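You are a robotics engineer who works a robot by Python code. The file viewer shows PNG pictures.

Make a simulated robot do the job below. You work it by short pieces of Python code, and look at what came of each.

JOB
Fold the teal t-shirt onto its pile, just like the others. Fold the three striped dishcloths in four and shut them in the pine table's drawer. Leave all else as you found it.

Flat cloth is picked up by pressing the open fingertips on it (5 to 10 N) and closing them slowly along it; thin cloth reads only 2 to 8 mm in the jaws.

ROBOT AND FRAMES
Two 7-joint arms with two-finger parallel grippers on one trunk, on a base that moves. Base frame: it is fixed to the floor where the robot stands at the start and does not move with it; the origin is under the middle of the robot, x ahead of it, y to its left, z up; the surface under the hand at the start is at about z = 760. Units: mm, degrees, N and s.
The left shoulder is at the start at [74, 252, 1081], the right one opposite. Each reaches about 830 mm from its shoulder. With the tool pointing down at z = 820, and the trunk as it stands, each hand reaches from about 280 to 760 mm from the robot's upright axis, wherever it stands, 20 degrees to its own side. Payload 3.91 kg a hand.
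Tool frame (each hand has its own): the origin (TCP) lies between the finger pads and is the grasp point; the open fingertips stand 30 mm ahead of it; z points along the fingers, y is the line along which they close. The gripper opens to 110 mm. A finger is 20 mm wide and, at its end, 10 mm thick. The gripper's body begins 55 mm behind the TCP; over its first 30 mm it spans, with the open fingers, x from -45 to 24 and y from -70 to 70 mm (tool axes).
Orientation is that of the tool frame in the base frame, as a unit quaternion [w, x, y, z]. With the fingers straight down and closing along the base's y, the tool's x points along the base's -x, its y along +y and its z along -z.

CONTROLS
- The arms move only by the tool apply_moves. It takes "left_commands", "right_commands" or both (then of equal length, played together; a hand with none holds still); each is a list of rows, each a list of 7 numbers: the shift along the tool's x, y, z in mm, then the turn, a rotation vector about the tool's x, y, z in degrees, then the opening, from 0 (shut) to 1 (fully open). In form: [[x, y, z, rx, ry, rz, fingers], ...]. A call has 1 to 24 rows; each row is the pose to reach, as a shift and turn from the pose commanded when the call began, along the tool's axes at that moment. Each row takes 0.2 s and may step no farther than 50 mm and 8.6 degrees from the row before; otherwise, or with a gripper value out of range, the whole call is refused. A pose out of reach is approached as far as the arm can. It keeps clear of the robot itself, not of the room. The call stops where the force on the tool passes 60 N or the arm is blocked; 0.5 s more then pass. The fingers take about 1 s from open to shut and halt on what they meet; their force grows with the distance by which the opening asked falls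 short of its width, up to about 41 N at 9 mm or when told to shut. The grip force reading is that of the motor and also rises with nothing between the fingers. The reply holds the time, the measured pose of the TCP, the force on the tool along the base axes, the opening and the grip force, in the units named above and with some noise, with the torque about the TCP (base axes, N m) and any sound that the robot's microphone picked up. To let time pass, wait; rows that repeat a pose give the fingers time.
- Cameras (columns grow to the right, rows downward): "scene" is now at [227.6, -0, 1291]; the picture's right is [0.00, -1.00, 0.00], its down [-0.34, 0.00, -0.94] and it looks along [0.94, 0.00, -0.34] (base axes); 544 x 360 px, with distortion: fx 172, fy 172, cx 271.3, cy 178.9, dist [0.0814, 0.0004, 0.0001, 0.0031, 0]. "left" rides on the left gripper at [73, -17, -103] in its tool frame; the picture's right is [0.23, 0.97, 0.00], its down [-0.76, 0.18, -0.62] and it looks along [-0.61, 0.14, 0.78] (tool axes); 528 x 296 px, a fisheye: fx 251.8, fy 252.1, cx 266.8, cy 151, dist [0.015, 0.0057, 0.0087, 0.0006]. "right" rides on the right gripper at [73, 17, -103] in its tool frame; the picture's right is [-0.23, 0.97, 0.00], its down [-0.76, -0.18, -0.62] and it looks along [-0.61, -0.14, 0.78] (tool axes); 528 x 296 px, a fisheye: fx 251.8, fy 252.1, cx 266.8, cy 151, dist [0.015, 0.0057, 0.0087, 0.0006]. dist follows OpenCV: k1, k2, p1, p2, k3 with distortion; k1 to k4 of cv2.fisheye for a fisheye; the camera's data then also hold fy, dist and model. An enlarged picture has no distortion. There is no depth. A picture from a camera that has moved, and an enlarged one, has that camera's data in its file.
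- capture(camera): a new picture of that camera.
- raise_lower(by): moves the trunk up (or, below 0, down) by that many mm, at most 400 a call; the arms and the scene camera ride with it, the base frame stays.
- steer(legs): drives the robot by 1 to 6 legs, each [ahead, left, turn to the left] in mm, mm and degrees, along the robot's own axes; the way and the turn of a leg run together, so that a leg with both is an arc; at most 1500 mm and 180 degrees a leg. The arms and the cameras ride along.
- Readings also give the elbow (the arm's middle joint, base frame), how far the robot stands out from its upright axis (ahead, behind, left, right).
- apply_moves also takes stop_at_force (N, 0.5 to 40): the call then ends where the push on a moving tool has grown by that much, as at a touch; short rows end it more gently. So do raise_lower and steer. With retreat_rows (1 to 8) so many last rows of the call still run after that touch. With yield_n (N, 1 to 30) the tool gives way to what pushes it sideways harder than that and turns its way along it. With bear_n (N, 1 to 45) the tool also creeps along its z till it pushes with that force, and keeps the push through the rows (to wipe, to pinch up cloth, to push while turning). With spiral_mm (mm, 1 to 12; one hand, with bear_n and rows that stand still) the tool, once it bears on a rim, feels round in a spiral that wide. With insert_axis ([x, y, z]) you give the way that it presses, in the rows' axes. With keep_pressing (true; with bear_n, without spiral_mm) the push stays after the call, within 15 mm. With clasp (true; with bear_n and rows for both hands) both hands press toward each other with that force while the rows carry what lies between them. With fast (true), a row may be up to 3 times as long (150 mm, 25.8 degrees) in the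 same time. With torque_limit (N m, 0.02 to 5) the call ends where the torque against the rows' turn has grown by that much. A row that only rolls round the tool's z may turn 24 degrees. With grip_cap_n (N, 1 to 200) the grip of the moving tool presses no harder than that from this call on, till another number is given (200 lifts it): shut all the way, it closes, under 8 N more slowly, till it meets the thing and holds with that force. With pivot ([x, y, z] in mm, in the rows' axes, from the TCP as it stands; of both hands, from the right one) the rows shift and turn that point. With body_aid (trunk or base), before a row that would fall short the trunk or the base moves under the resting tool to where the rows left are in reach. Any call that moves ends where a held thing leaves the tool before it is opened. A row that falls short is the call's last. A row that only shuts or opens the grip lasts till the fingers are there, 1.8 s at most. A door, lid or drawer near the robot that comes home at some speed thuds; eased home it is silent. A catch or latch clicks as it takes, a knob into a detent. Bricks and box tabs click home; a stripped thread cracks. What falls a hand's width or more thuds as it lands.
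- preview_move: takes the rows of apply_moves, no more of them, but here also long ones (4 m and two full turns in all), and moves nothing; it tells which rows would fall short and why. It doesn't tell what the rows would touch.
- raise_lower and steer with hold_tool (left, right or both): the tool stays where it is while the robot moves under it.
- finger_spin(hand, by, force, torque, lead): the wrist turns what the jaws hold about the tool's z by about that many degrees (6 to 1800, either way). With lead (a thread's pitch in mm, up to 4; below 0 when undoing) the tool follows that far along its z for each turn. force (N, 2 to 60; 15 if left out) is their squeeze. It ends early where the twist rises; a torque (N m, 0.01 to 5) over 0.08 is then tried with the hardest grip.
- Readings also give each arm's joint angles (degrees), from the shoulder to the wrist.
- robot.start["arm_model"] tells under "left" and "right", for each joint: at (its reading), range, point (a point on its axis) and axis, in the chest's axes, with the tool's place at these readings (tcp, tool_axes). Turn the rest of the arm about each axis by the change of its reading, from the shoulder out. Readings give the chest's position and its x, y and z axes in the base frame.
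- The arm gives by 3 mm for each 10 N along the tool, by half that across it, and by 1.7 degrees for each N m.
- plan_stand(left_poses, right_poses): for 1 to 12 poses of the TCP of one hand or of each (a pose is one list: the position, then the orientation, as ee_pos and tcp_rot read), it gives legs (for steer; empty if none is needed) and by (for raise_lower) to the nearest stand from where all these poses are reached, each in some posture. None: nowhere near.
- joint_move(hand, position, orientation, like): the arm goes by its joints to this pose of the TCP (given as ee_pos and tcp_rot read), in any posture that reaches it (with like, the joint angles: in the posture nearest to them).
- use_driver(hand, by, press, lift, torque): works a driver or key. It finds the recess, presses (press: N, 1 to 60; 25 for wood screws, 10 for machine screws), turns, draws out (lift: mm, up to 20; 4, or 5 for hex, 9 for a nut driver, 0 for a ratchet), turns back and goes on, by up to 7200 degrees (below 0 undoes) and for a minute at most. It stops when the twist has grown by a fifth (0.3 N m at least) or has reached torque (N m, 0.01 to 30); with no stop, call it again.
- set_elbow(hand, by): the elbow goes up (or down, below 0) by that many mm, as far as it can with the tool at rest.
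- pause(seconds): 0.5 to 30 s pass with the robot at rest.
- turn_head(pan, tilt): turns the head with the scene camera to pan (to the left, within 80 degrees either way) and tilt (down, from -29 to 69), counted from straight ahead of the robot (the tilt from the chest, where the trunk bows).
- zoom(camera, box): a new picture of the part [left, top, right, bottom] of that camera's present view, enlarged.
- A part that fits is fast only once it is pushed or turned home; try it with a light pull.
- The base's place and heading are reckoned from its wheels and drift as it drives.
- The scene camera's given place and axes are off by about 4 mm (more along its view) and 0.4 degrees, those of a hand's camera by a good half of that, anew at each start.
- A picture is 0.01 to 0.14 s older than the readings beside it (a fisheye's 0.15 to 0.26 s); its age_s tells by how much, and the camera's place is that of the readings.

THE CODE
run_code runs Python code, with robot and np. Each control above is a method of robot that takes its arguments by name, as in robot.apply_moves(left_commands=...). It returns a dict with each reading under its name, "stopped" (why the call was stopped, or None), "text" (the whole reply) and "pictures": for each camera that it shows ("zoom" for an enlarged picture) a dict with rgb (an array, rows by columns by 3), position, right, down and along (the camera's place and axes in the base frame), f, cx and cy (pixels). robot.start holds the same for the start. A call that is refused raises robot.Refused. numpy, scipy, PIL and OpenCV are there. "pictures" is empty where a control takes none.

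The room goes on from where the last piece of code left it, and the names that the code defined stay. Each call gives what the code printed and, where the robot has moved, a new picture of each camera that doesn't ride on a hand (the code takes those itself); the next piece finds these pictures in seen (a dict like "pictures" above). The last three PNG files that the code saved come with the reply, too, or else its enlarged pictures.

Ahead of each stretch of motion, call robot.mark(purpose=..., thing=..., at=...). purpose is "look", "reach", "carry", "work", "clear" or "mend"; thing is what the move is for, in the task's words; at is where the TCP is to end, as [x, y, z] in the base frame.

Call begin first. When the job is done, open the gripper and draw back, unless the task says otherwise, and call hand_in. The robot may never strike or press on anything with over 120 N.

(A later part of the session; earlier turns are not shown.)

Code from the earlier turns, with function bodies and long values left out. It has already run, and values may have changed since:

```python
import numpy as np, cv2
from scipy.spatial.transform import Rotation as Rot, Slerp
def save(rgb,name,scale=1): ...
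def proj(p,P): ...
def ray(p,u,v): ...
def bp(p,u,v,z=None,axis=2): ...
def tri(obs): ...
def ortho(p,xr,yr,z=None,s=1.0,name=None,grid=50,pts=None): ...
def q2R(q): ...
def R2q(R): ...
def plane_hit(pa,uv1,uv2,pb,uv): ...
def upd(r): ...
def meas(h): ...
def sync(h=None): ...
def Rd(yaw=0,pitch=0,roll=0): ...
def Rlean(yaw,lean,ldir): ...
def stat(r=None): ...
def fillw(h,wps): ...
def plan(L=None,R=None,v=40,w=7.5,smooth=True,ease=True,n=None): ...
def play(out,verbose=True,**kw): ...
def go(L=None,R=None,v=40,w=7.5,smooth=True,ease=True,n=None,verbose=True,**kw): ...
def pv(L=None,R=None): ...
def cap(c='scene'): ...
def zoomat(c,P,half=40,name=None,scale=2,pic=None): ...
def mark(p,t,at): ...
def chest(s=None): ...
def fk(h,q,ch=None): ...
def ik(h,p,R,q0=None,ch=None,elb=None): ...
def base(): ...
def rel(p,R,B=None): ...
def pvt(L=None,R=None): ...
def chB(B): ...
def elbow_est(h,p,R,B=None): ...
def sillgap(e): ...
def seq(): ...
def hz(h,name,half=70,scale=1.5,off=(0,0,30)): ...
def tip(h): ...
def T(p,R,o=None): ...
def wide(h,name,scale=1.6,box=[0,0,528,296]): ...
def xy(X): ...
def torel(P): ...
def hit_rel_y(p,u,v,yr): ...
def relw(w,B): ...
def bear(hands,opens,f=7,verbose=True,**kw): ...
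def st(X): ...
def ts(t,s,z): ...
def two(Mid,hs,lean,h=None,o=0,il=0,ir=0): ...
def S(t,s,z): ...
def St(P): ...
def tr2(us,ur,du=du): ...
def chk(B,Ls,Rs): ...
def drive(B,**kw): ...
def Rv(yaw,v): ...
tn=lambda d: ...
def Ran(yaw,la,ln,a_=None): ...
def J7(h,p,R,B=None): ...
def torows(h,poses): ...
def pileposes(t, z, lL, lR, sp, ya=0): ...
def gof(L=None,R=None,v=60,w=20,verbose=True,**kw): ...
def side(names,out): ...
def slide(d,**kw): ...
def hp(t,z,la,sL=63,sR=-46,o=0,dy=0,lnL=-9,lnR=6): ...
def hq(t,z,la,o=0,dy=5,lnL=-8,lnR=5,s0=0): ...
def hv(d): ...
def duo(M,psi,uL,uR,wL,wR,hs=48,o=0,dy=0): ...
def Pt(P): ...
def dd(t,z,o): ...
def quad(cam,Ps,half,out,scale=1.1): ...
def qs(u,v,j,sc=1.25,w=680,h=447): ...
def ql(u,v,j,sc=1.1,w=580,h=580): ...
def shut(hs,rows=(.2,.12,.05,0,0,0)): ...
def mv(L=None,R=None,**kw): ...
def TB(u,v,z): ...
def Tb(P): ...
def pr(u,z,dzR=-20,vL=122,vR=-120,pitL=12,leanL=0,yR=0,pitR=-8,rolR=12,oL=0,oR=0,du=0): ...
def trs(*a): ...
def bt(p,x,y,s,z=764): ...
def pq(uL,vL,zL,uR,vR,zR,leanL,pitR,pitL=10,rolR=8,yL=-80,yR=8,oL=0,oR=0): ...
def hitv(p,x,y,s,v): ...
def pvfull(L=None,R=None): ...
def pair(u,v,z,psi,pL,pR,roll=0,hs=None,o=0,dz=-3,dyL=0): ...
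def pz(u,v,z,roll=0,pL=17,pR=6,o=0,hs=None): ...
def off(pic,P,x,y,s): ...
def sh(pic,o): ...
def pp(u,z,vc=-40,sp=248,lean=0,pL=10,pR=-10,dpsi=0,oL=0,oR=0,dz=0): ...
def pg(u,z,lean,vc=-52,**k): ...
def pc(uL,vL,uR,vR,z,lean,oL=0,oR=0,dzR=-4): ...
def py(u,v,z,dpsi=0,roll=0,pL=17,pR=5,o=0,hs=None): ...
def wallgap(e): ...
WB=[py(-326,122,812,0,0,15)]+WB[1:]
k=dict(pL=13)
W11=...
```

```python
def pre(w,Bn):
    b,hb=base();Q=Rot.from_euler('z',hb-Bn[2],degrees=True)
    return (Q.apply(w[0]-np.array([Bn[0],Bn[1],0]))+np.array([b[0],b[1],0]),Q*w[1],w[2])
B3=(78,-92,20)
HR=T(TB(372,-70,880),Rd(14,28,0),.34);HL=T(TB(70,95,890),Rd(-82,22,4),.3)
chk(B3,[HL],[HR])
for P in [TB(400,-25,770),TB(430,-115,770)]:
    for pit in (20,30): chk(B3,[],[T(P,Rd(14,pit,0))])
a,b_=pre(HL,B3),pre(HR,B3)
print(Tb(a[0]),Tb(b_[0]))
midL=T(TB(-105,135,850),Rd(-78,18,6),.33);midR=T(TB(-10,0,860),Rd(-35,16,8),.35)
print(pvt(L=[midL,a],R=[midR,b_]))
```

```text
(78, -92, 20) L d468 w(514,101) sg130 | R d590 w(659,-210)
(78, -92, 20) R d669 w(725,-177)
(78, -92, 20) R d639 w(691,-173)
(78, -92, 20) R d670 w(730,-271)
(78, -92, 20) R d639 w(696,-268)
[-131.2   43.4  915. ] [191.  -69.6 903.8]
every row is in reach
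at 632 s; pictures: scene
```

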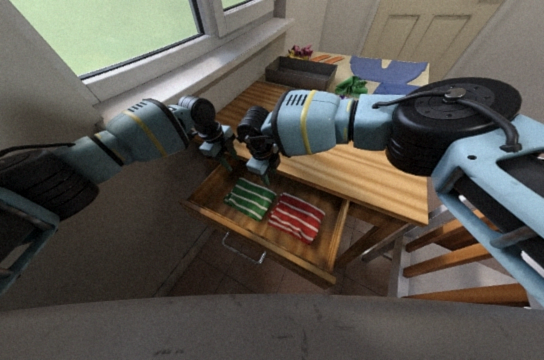

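```python
B3=(100,-88,20)
HR=T(TB(385,-65,880),Rd(14,28,0),.34);HL=T(TB(85,90,890),Rd(-82,22,4),.3)
chk(B3,[HL],[HR])
a,b_=pre(HL,B3),pre(HR,B3)
mark('reach','purple striped dishcloth',HR[0])
r=mv(L=[midL,a],R=[midR,b_],v=40,verbose=False)
zq=zoomat('left',TB(-110,20,650),190,'c.png',1.3)
r=drive(B3);print(r['stopped'])
zg=zoomat('right',TB(440,-50,775),140,'a.png',1.8)
zs=zoomat('scene',TB(450,-50,775),75,'b.png',1.9)
```

```text
(100, -88, 20) L d461 w(505,96) sg130 | R d582 w(650,-205)
L [567.4 106.7 914.7] z [ 0.12 -0.36 -0.92] y [0.98 0.16 0.06] F [-0.2, -0.1, 0.1] gap 33.9 0.1 elb [330.1, 389.1, 1033.8] J [108, 26, -74, 99, 89, -80, -30]
R [869.6 -36.9 903.2] z [ 0.45  0.11 -0.88] y [-0.24  0.97  0.  ] F [0.2, 0.3, 0.3] gap 37.2 0.1 elb [586.0, -291.0, 1122.9] J [128, 22, -110, 60, -95, 58, -130]
t 638.5 base [99.4, -91.8, 19.7] out [770.0, 300.0, 440.0, 430.0] trunk [-353.0, 161.0] chest [152.7, -71.6, 1099.4] head [0.0, 51.9]
None
at 638 s; pictures: scene, c.png, a.png, b.png
```

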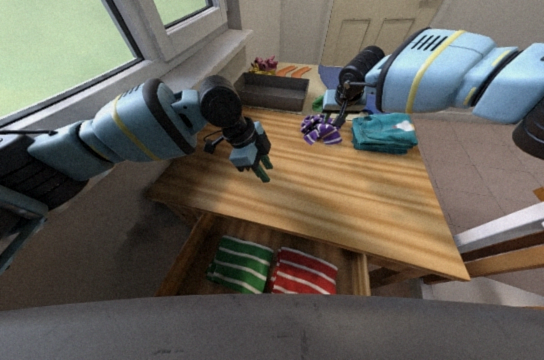

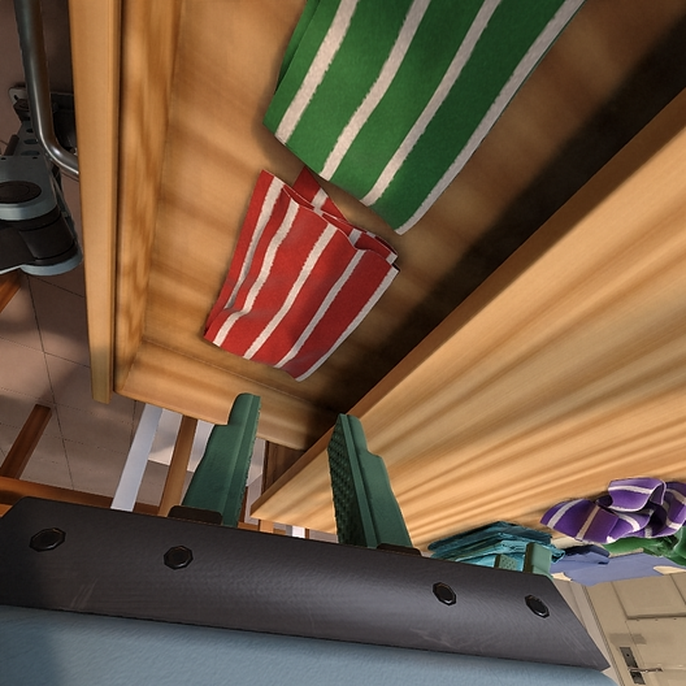

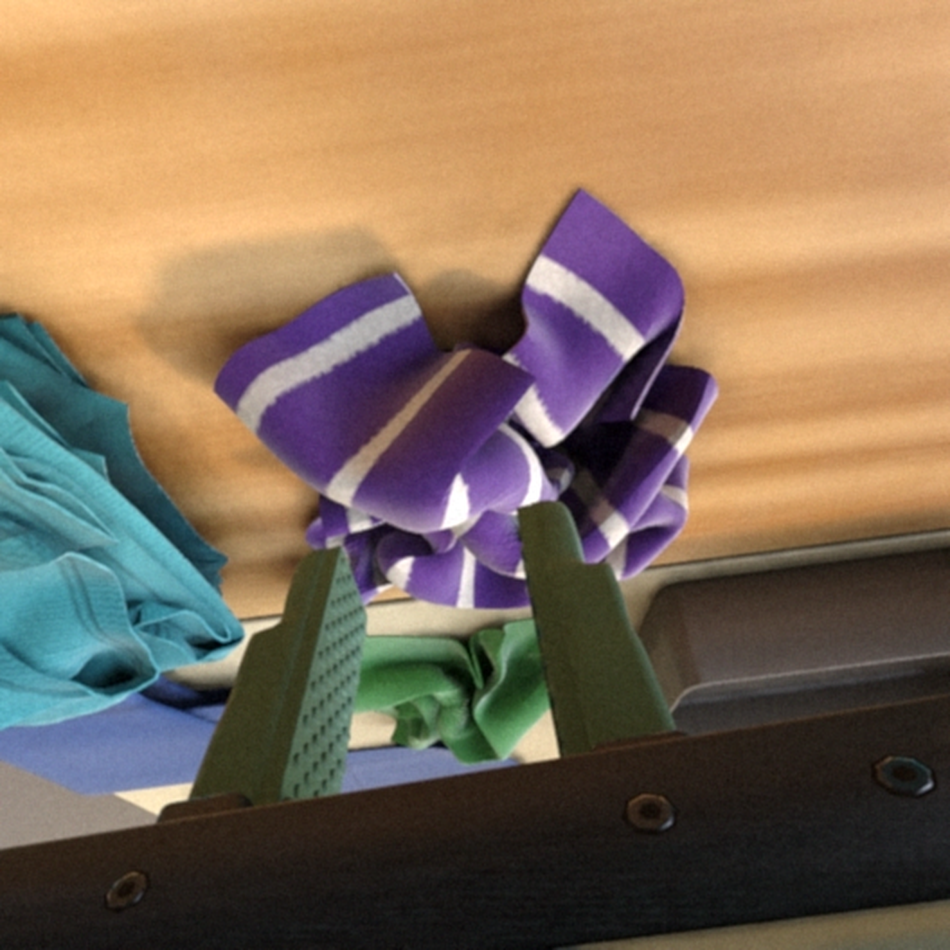

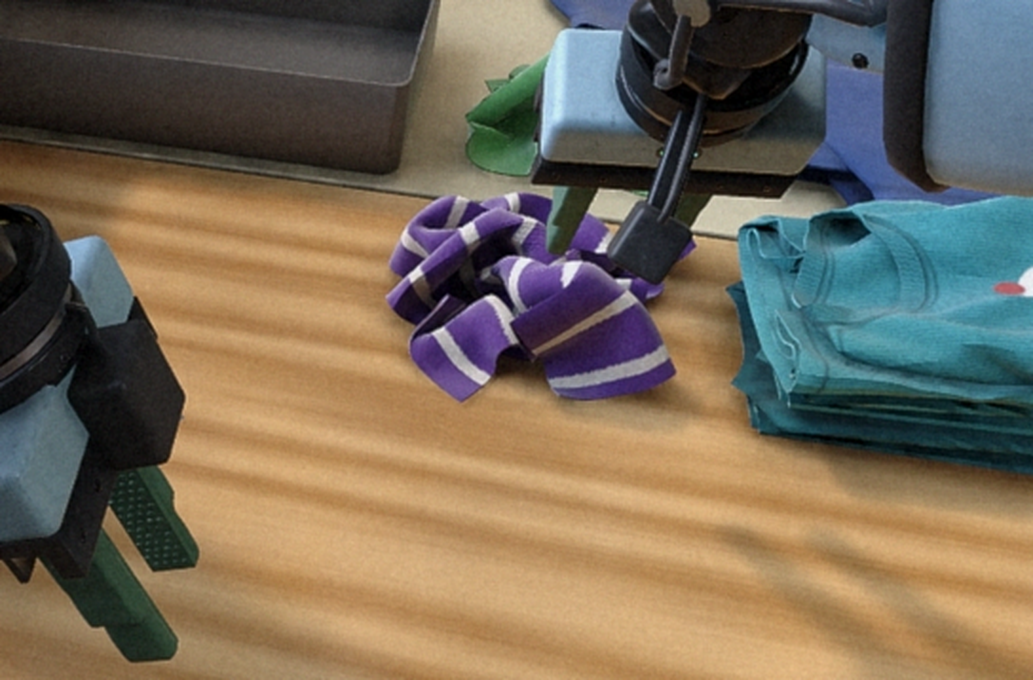

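```python
for nm,a in [('flat corner',((zg,582,188,1.8),(zs,462,401,1.9))),('raised corner',((zg,398,273,1.8),(zs,552,393,1.9))),('flap end',((zg,215,385,1.8),(zs,676,372,1.9))),('stripe2 end',((zg,466,351,1.8),(zs,536,352,1.9)))]:
    t=trs(*a);print(nm,Tb(t[0]),t[1])
print(bt(zg,582,188,1.8),[bt(zg,398,273,1.8,z) for z in (765,775,785)])
z1=zoomat('right',TB(400,-85,775),55,'a.png',1.7)
z2=zoomat('scene',TB(410,-85,775),35,'b.png',1.9)
z3=zoomat('left',TB(410,-70,775),90,'c.png',1.6)
```

```text
flat corner [372.5 -17.4 778.1] [0.3, 0.3]
raised corner [385.5 -67.4 784.4] [0.8, 0.8]
flap end [ 407.4 -129.6  795.2] [3.4, 3.4]
stripe2 end [397.3 -52.  802.7] [0.4, 0.4]
[381. -14. 764.] [array([399., -68., 765.]), array([392., -68., 775.]), array([385., -68., 785.])]
at 638 s; pictures: a.png, b.png, c.png
```

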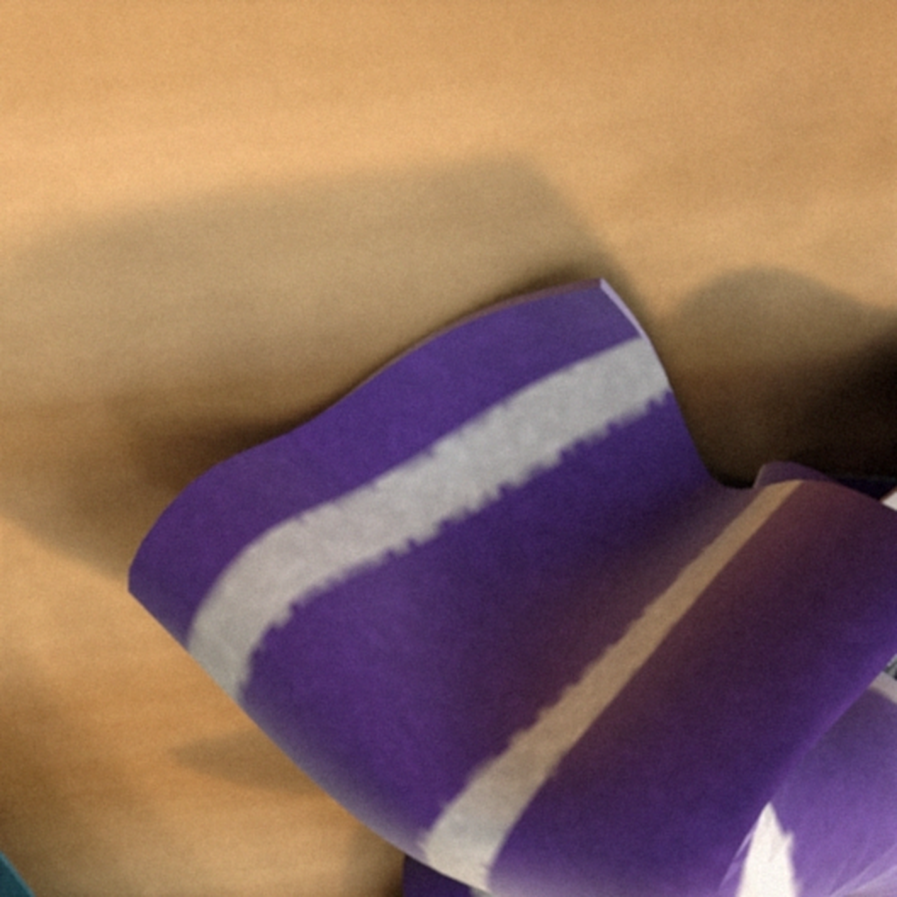

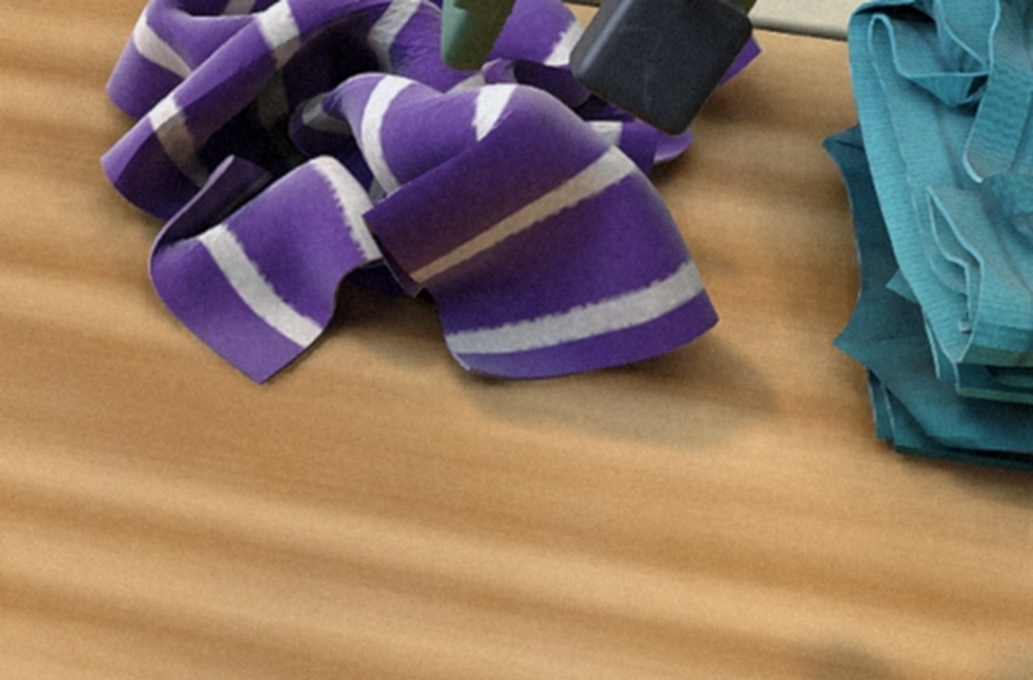

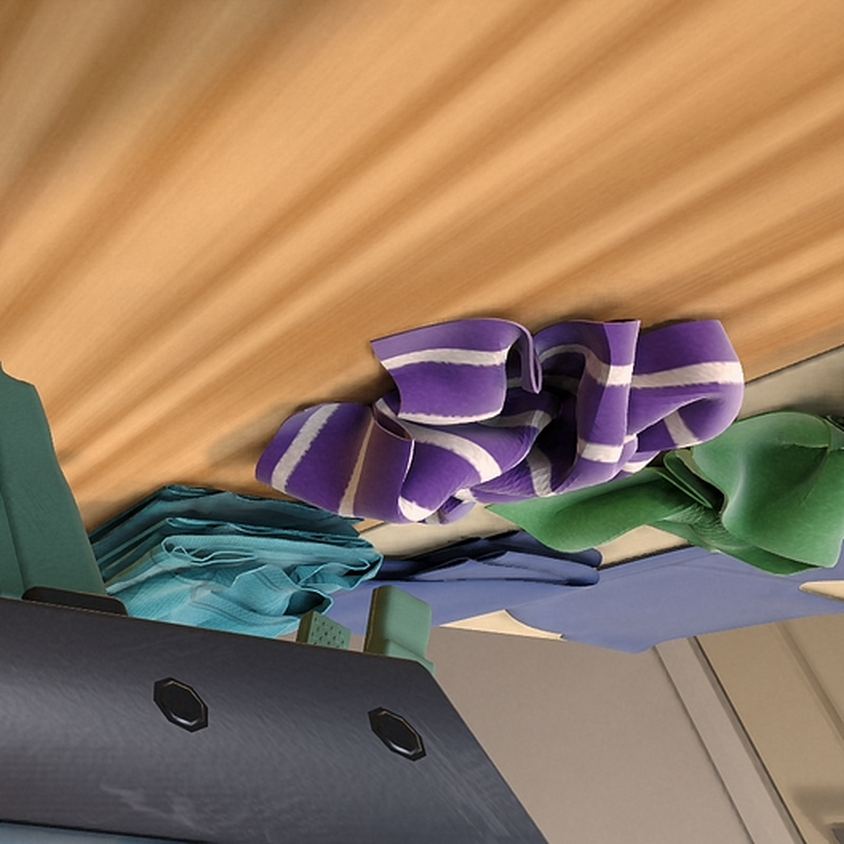

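```python
E=[bt(z1,x,y,1.7,z) for x,y,z in [(602,279,770),(500,305,766),(400,358,767),(300,428,772),(215,466,780),(670,390,772),(715,480,778)]]
print([e.tolist() for e in E])
RP=Rd(24,30,0)
c=np.array([396,-68.]);e=np.array([np.sin(np.radians(19)),-np.cos(np.radians(19))]);n=np.array([-e[1],e[0]])
Pp=c+26*e+12*n;print(Pp)
b,hb=base();B3=(b[0],b[1],hb)
chk(B3,[],[T(TB(*Pp,770),RP)])
print(pvt(R=[T(TB(*Pp,800),RP,.36),T(TB(*Pp,765),RP,.36)]))
```

```text
[[395.0, -69.0, 770.0], [400.0, -81.0, 766.0], [404.0, -94.0, 767.0], [408.0, -107.0, 772.0], [405.0, -117.0, 780.0], [409.0, -62.0, 772.0], [417.0, -58.0, 778.0]]
[415.81099492 -88.67666511]
(np.float64(99.4), np.float64(-91.8), 19.7) R d610 w(670,-247)
every row is in reach
at 638 s; pictures: scene
```

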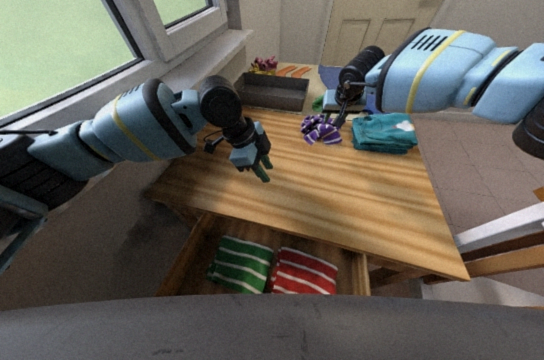

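```python
z4=zoomat('right',TB(420,-180,810),90,'a.png',1.5)
z5=zoomat('scene',TB(420,-180,810),55,'b.png',1.8)
w=T(TB(*Pp,768),RP)
for q in [(24,-75,-55),(-24,-75,-55),(-45,-25,-60),(24,-75,-100)]:
    P=w[0]+w[1].apply(q);print(q,Tb(P).round(),(np.array(proj(z4,P))*1.5).round(),(np.array(proj(z5,P))*1.8).round())
```

```text
(24, -75, -55) [ 382. -180.  827.] [419. 421.] [520. 347.]
(-24, -75, -55) [ 422. -166.  851.] [547. 578.] [505. 239.]
(-45, -25, -60) [ 420. -114.  866.] [725. 599.] [389. 192.]
(24, -75, -100) [ 361. -187.  866.] [267. 497.] [580. 306.]
at 638 s; pictures: a.png, b.png
```

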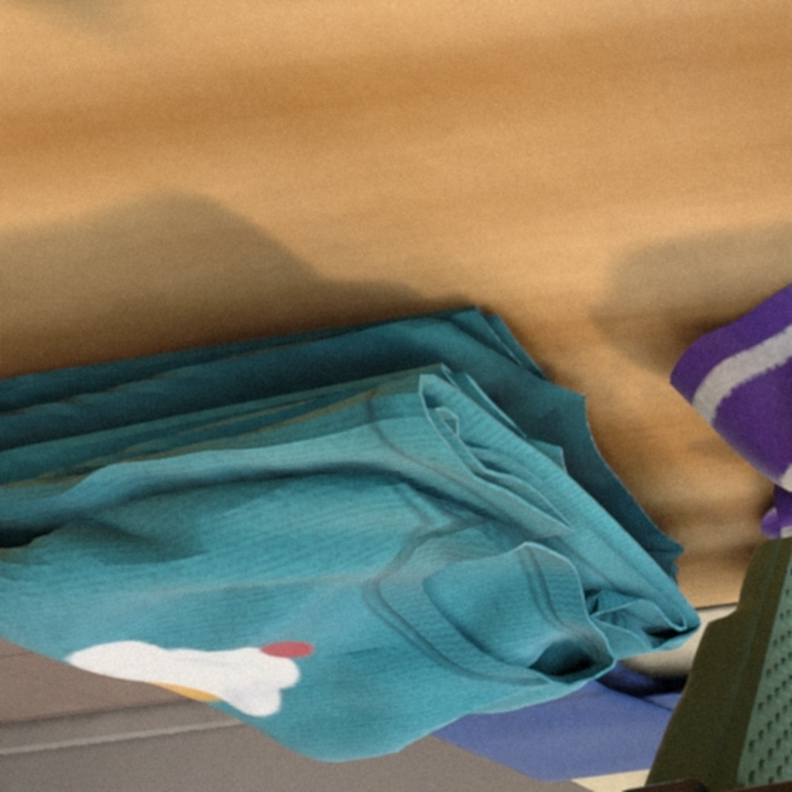

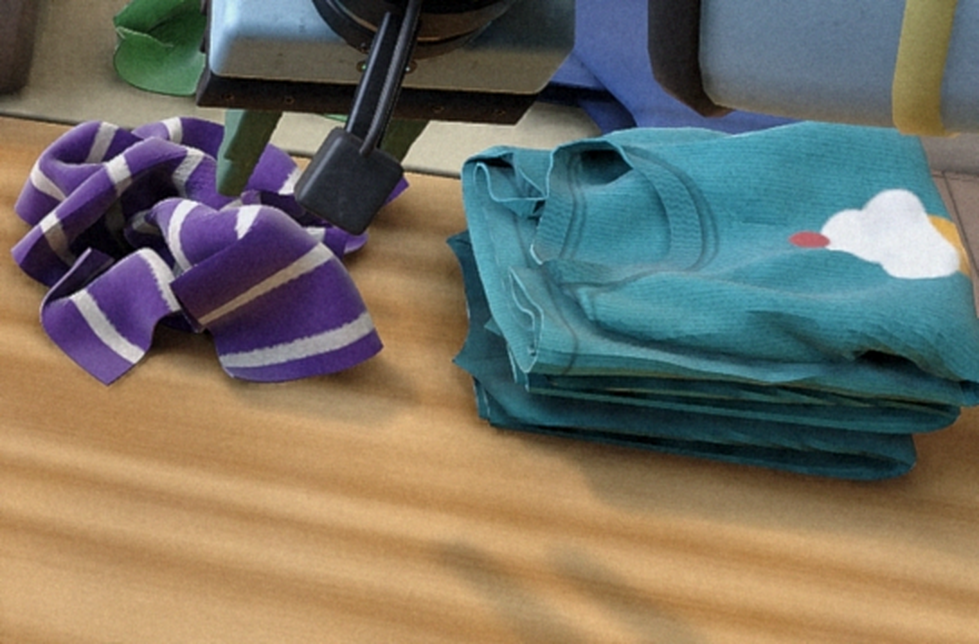

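```python
print(Tb(trs((z4,422,375,1.5),(z5,522,370,1.8))[0]),Tb(trs((z4,527,545,1.5),(z5,535,240,1.8))[0]))
RP=Rd(18,29,0);Pp=c+25*e+14*n
mark('reach','purple striped dishcloth',T(TB(*Pp,770),RP)[0])
r=mv(R=[T(TB(Pp[0]-16,Pp[1]+2,825),RP,.36),T(TB(Pp[0]-4,Pp[1],790),RP,.36)],v=22)
z1=zoomat('right',TB(408,-88,770),60,'a.png',1.7)
z2=zoomat('scene',TB(410,-120,800),60,'b.png',1.8)
p,R=meas('R')
w=T(TB(*Pp,767),RP)
for q in [(10,19,30),(10,-19,30),(10,29,30)]:
    P=w[0]+w[1].apply(q);print(q,Tb(P).round(),(np.array(proj(z1,P))*1.7).round())
```

```text
[ 384.1 -184.3  811.8] [ 431.3 -179.5  838.9]
L [567.3 106.6 915.2] z [ 0.12 -0.36 -0.92] y [0.98 0.16 0.06] F [-0.2, 0.0, 0.1] gap 33.9 0.0 elb [330.1, 390.1, 1034.9] J [108, 26, -74, 99, 89, -80, -30]
R [897.  -57.5 813.8] z [ 0.46  0.15 -0.87] y [-0.31  0.95  0.  ] F [0.1, 0.4, 0.4] gap 40.2 0.1 elb [586.9, -283.0, 1065.1] J [118, 21, -109, 50, -96, 48, -141]
t 640.1 base [99.7, -91.6, 19.7] out [780.0, 300.0, 440.0, 420.0] trunk [-353.0, 161.0] chest [152.5, -71.7, 1099.4] head [0.0, 51.9]
(10, 19, 30) [406. -70. 760.] [632. 368.]
(10, -19, 30) [ 415. -107.  760.] [242. 458.]
(10, 29, 30) [404. -60. 760.] [739. 343.]
at 640 s; pictures: scene, a.png, b.png
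```

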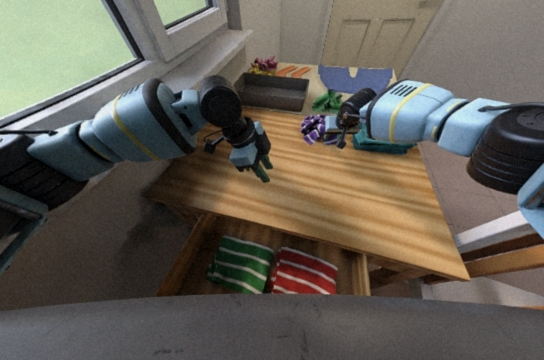

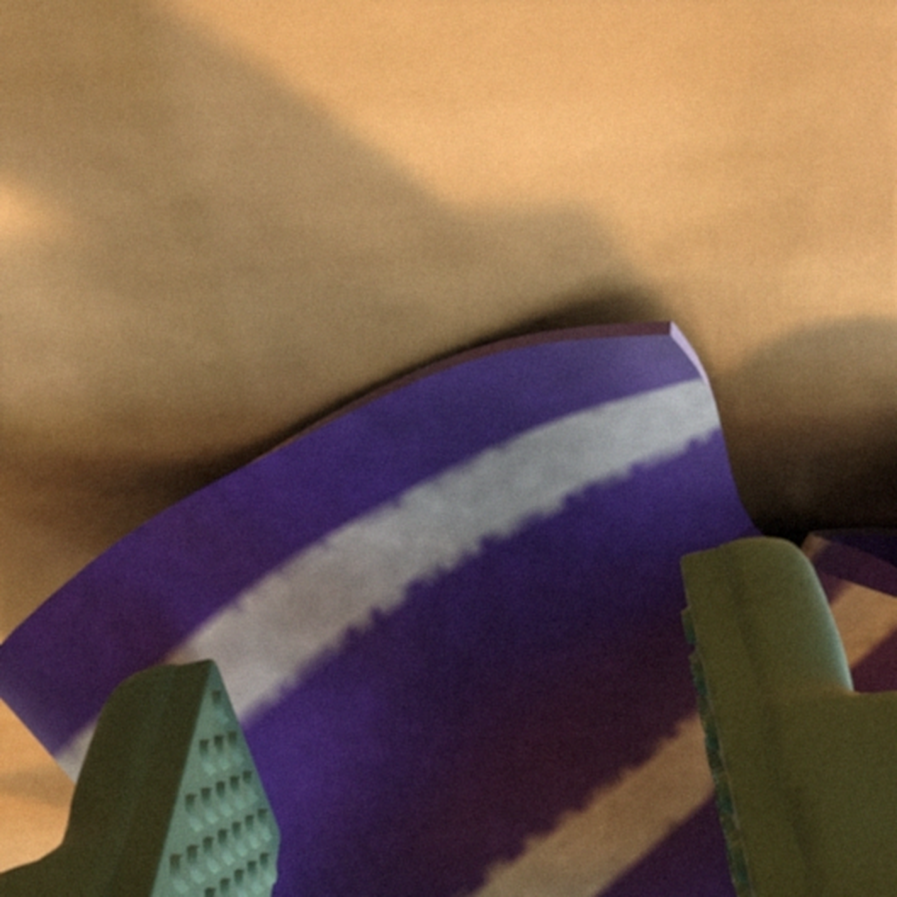

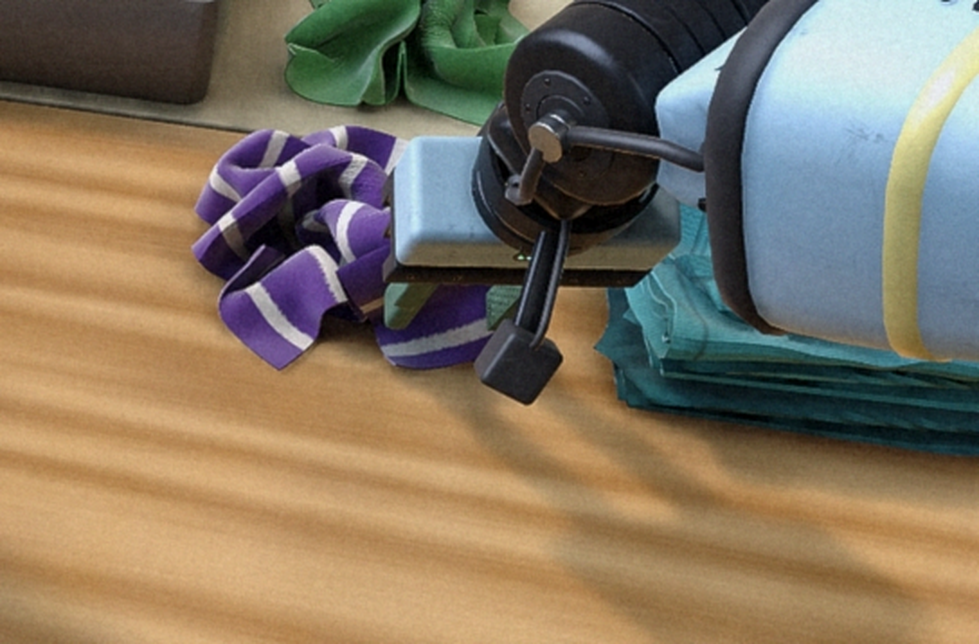

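```python
Pp=c+25*e+15*n
mark('work','purple striped dishcloth',T(TB(*Pp,770),RP)[0])
r=mv(R=[T(TB(*Pp,774),RP,.36)],v=10,verbose=False)
r=bear('R',[.36]*4+[.30,.24,.18,.12,.06,0,0,0],6)
z1=hz('R','a.png',50,1.4)
print(Tb(tip('R')))
```

```text
L [567.3 106.5 915.4] z [ 0.12 -0.36 -0.92] y [0.98 0.16 0.06] F [0.1, -0.1, 0.0] gap 33.9 0.1 elb [330.0, 390.2, 1034.1] J [108, 26, -74, 99, 89, -80, -30]
R [907.  -54.4 793.4] z [ 0.47  0.15 -0.87] y [-0.3   0.95 -0.  ] F [1.0, 0.6, 6.0] gap 3.0 14.4 elb [583.0, -263.2, 1046.1] J [114, 17, -108, 41, -95, 46, -145]
t 649.8 base [99.7, -91.6, 19.7] out [790.0, 310.0, 440.0, 400.0] trunk [-353.0, 161.0] chest [152.1, -71.7, 1099.5] head [0.0, 51.9]
[423.1 -85.3 769.9]
at 650 s; pictures: scene, a.png
```

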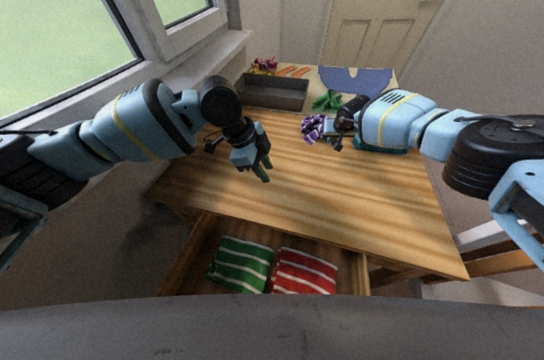

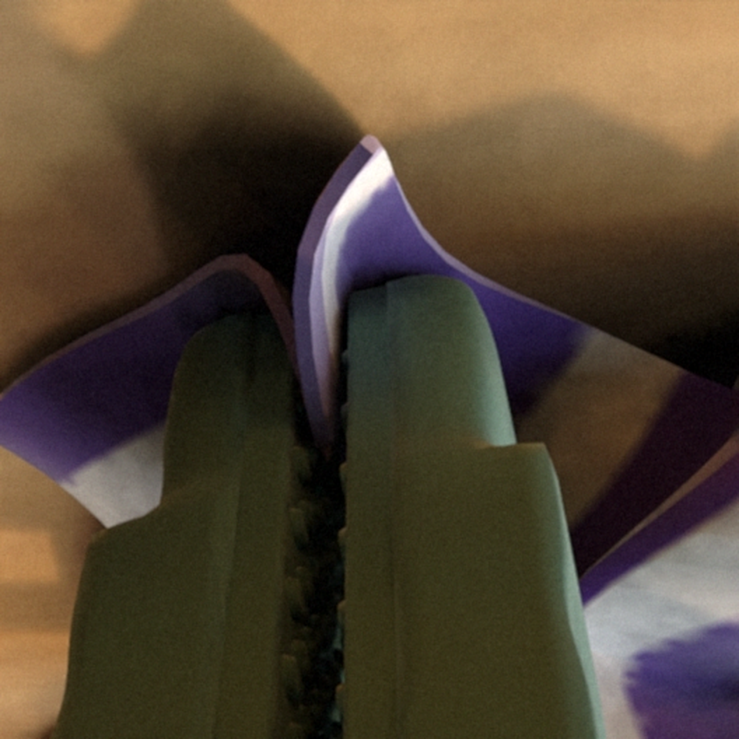

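```python
W=[T(TB(412,-80,812),Rd(18,28,0),0),T(TB(365,-70,905),Rd(20,24,0),0),T(TB(270,-85,1020),Rd(24,14,4),0),T(TB(160,-125,1108),Rd(28,4,8),0)]
mark('carry','purple striped dishcloth',W[-1][0])
r=mv(R=W,v=30)
zs=zoomat('scene',TB(170,-110,930),170,'a.png',1.8)
zr=zoomat('right',TB(170,-110,880),170,'c.png',1.6)
```

```text
L [567.4 106.6 915.2] z [ 0.12 -0.36 -0.92] y [0.98 0.16 0.06] F [0.0, 0.1, 0.6] gap 33.9 0.0 elb [330.0, 390.2, 1034.1] J [108, 26, -74, 99, 89, -80, -30]
R [ 661.9 -117.3 1133.4] z [-0.01  0.15 -0.99] y [-0.48  0.87  0.14] F [0.2, -0.1, 0.1] gap 2.7 13.3 elb [539.0, -412.1, 1226.1] J [151, 41, -94, 89, -62, 97, -137]
t 653.5 base [99.6, -91.5, 19.7] out [570.0, 310.0, 440.0, 520.0] trunk [-353.0, 161.0] chest [152.3, -71.7, 1099.5] head [0.0, 51.9]
at 655 s; pictures: scene, a.png, c.png
```

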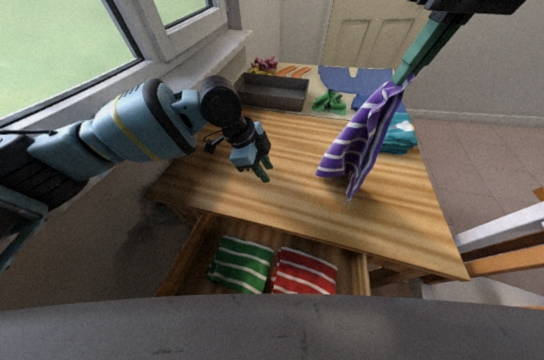

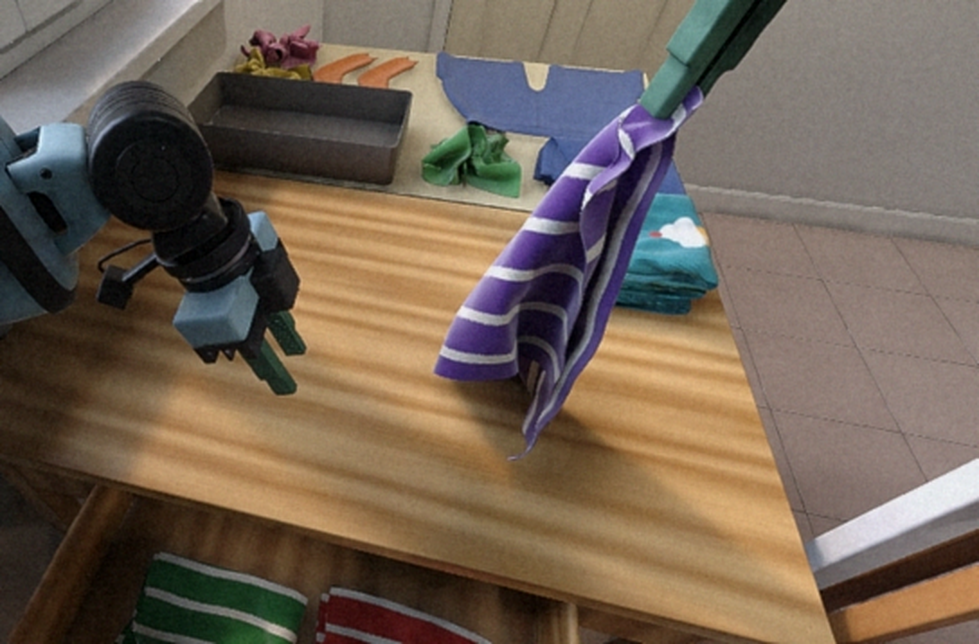

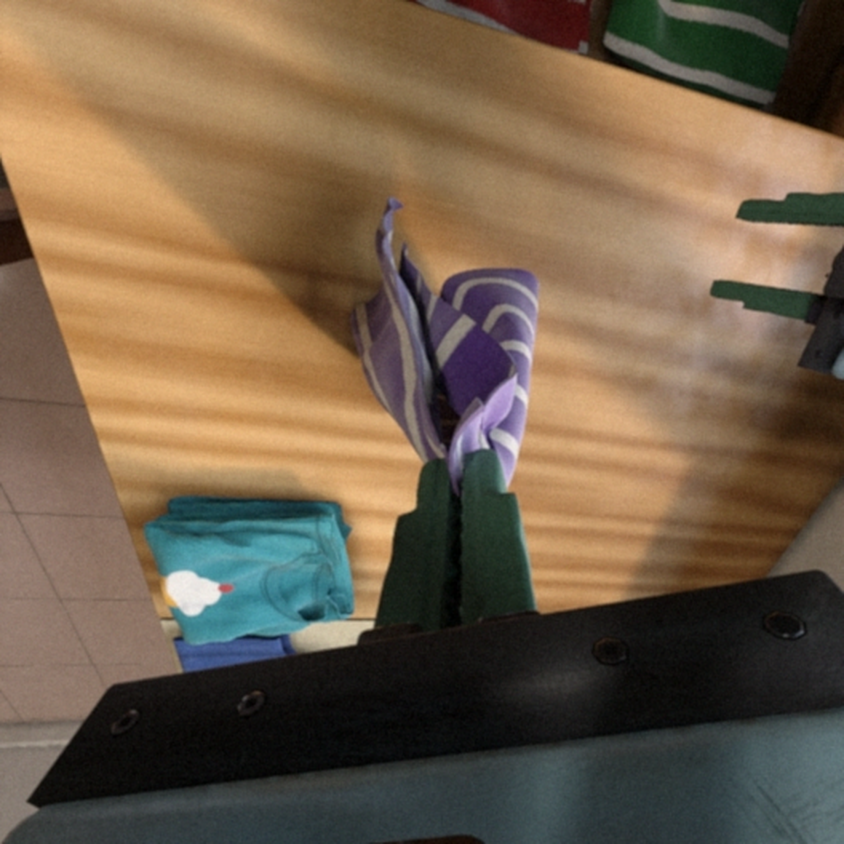

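```python
zs=zoomat('scene',TB(160,-105,960),95,'a.png',2.0)
zr=zoomat('right',TB(160,-110,900),85,'c.png',1.7)
zl=zoomat('left',TB(160,-100,820),200,'b.png',1.5)
```

```text
at 655 s; pictures: a.png, c.png, b.png
```

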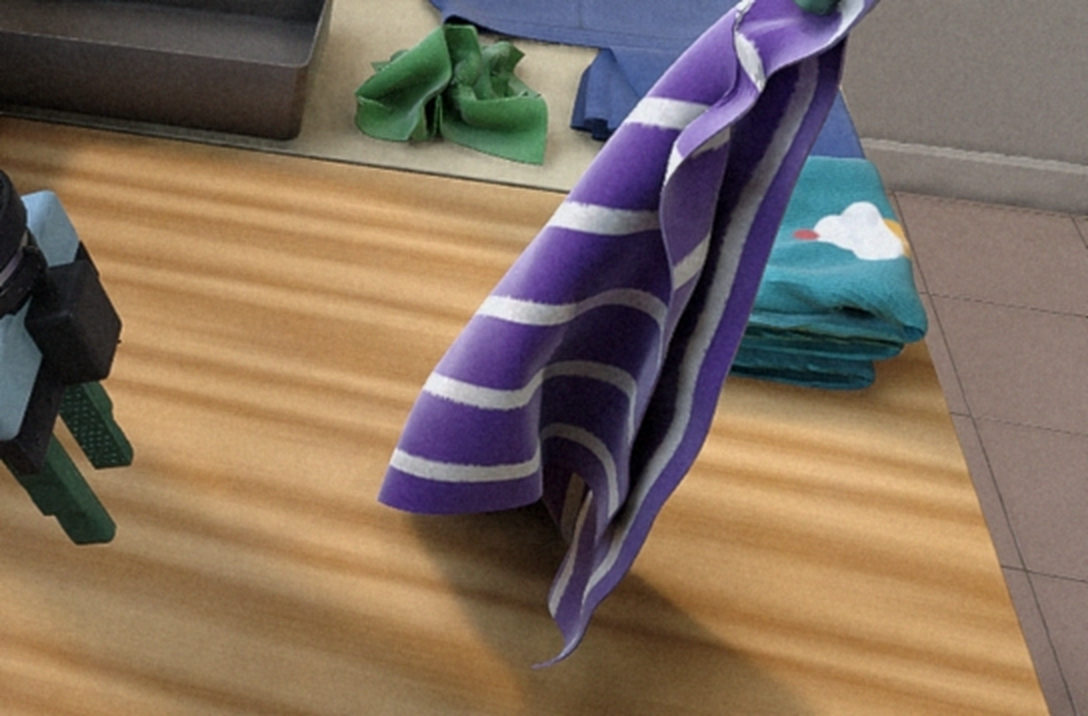

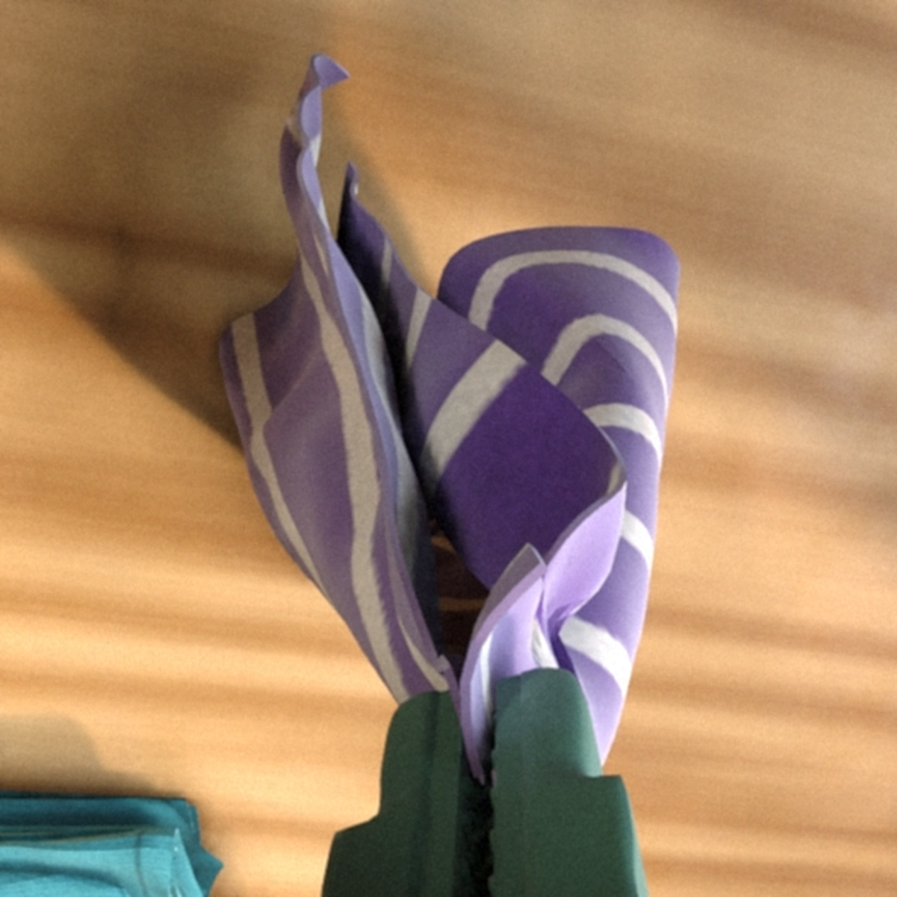

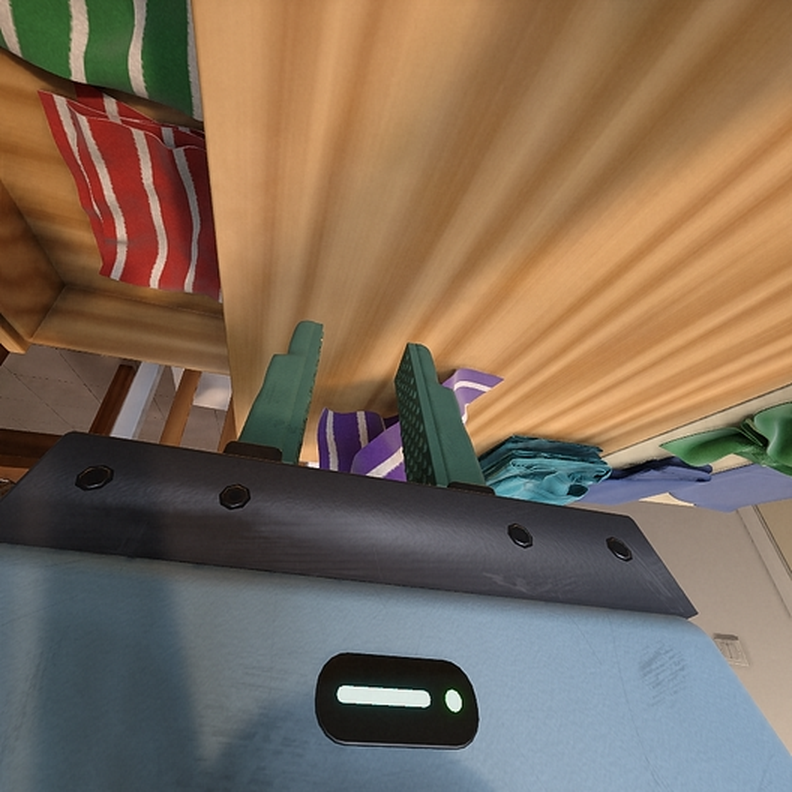

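```python
RC=Rd(-88,56,0)
Wl=[T(TB(110,20,895),RC,.3)];Wr=[T(TB(160,-125,1098),Rd(-48,-6,4),0)]
chk(B3,Wl,Wr)
mark('reach','purple striped dishcloth',T(TB(120,-60,865),RC)[0])
r=mv(L=Wl,R=Wr,v=22,w=7)
robot.pause(seconds=0.5)
zs=zoomat('scene',TB(140,-80,900),90,'a.png',1.9)
zr=zoomat('right',TB(150,-70,880),130,'c.png',1.6)
zl=zoomat('left',TB(140,-80,850),130,'b.png',1.5)
```

```text
(np.float64(99.4), np.float64(-91.8), 19.7) L d517 w(566,117) sg96 | R d496 w(516,-234)
L [598.3  50.9 910.1] z [ 0.03 -0.83 -0.56] y [1.   0.03 0.  ] F [0.2, -0.2, 0.6] gap 33.9 0.0 elb [328.1, 356.0, 956.0] J [93, 20, -61, 84, 107, -69, -56]
R [ 663.7 -116.2 1123.1] z [-0.02  0.12 -0.99] y [0.74 0.67 0.06] F [0.0, -0.4, -0.2] gap 2.7 13.9 elb [533.1, -407.9, 1242.0] J [155, 40, -103, 89, -59, 94, -63]
t 658.2 base [99.7, -91.6, 19.7] out [620.0, 300.0, 420.0, 520.0] trunk [-353.0, 161.0] chest [152.4, -71.6, 1099.9] head [0.0, 51.9]
at 659 s; pictures: scene, a.png, c.png, b.png
```

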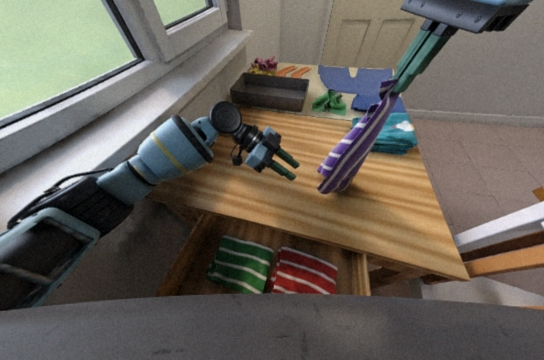

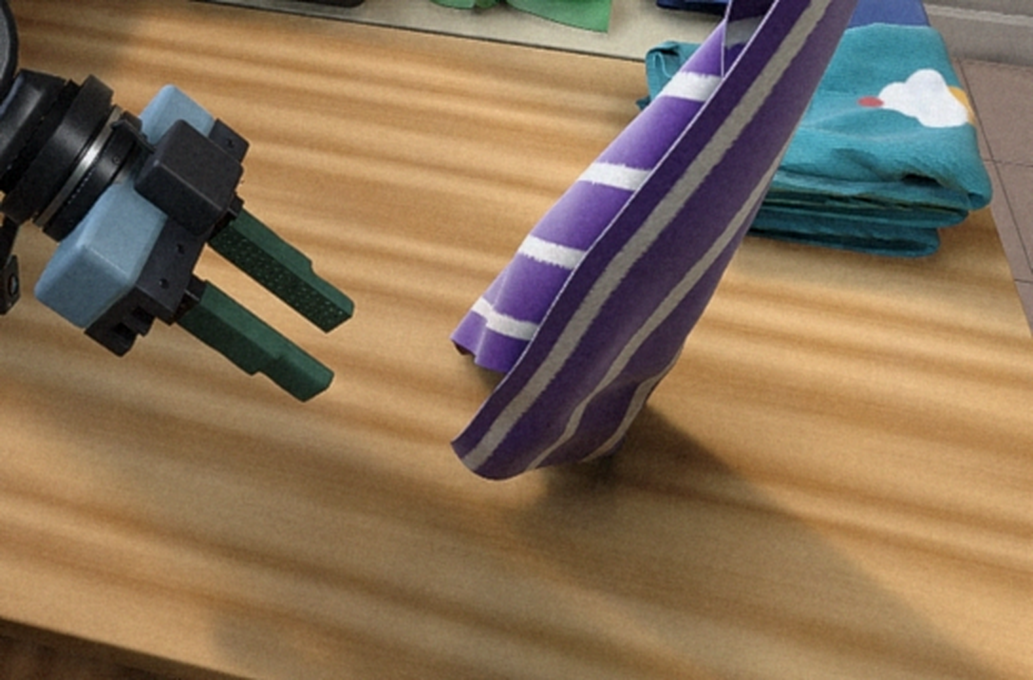

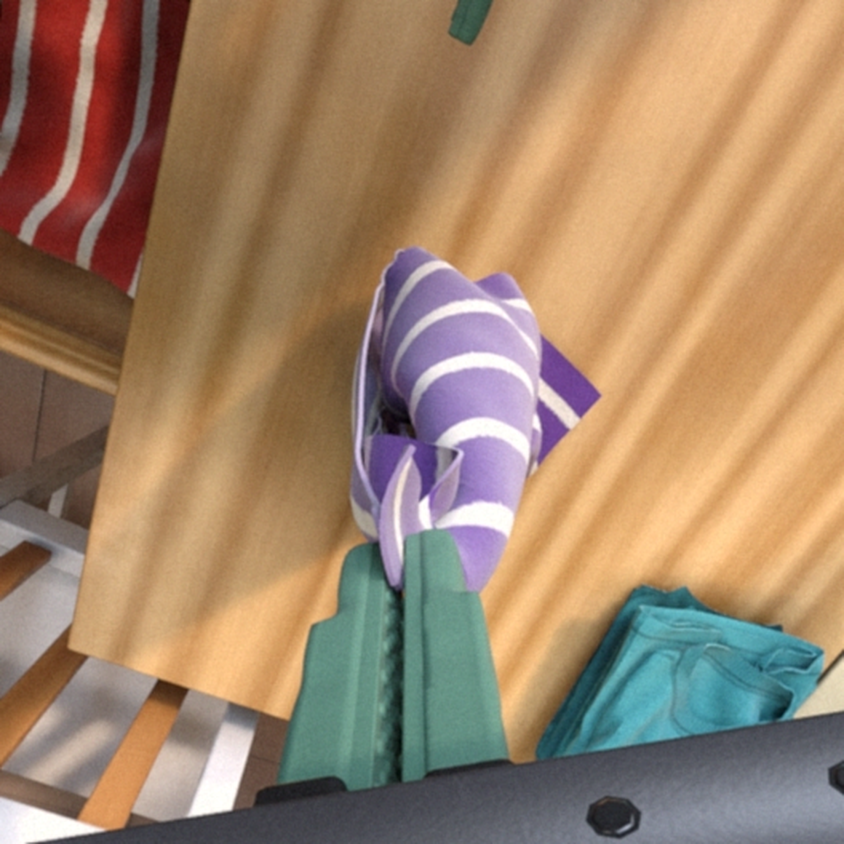

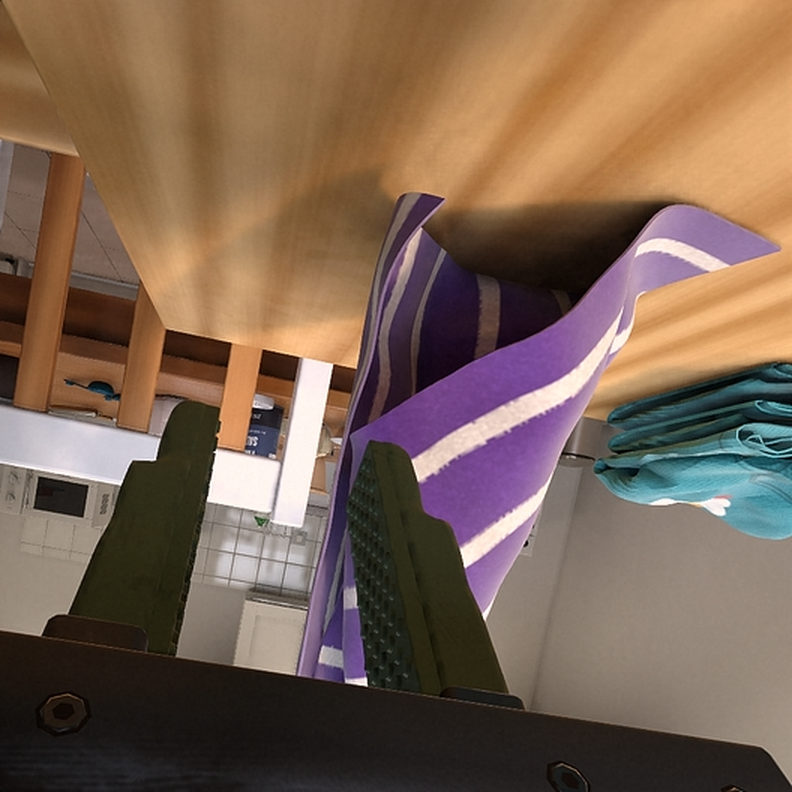

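```python
Wl=[T(TB(115,-30,905),Rd(-65,50,0),.3),T(TB(100,-70,905),Rd(-30,48,0),.3),T(TB(85,-95,900),Rd(-5,48,0),.28)]
Wr=[T(TB(185,-122,1102),Rd(-15,0,5),0),T(TB(210,-118,1106),Rd(20,4,6),0),T(TB(225,-115,1108),Rd(48,6,4),0)]
for a,b_ in zip(Wl,Wr): chk(B3,[a],[b_])
mark('mend','purple striped dishcloth',Wl[-1][0])
r=mv(L=Wl,R=Wr,v=26,w=7)
robot.pause(seconds=0.5)
zs=zoomat('scene',TB(190,-115,900),100,'a.png',1.9)
zr=zoomat('right',TB(190,-120,880),130,'c.png',1.6)
zl=zoomat('left',TB(170,-115,850),130,'b.png',1.5)
```

```text
(np.float64(99.4), np.float64(-91.8), 19.7) L d459 w(488,61) sg113 | R d516 w(536,-227)
(np.float64(99.4), np.float64(-91.8), 19.7) L d406 w(374,-16) sg149 | R d536 w(557,-237)
(np.float64(99.4), np.float64(-91.8), 19.7) L d421 w(311,-92) sg218 | R d552 w(574,-239)
L [562.7 -87.2 918.7] z [ 0.74 -0.07 -0.67] y [ 0.09  1.   -0.01] F [-0.4, 0.7, 0.6] gap 30.9 0.1 elb [385.9, 219.1, 957.0] J [95, -4, -79, 109, 21, -97, 71]
R [ 726.1 -101.2 1132.4] z [ 0.02  0.12 -0.99] y [-0.75  0.66  0.07] F [-0.2, -0.3, -0.3] gap 2.7 13.3 elb [555.9, -362.9, 1219.0] J [147, 33, -93, 72, -69, 101, -167]
t 663.6 base [99.7, -91.5, 19.7] out [630.0, 300.0, 310.0, 480.0] trunk [-353.0, 161.0] chest [152.6, -71.6, 1099.3] head [0.0, 51.9]
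at 664 s; pictures: scene, a.png, c.png, b.png
```

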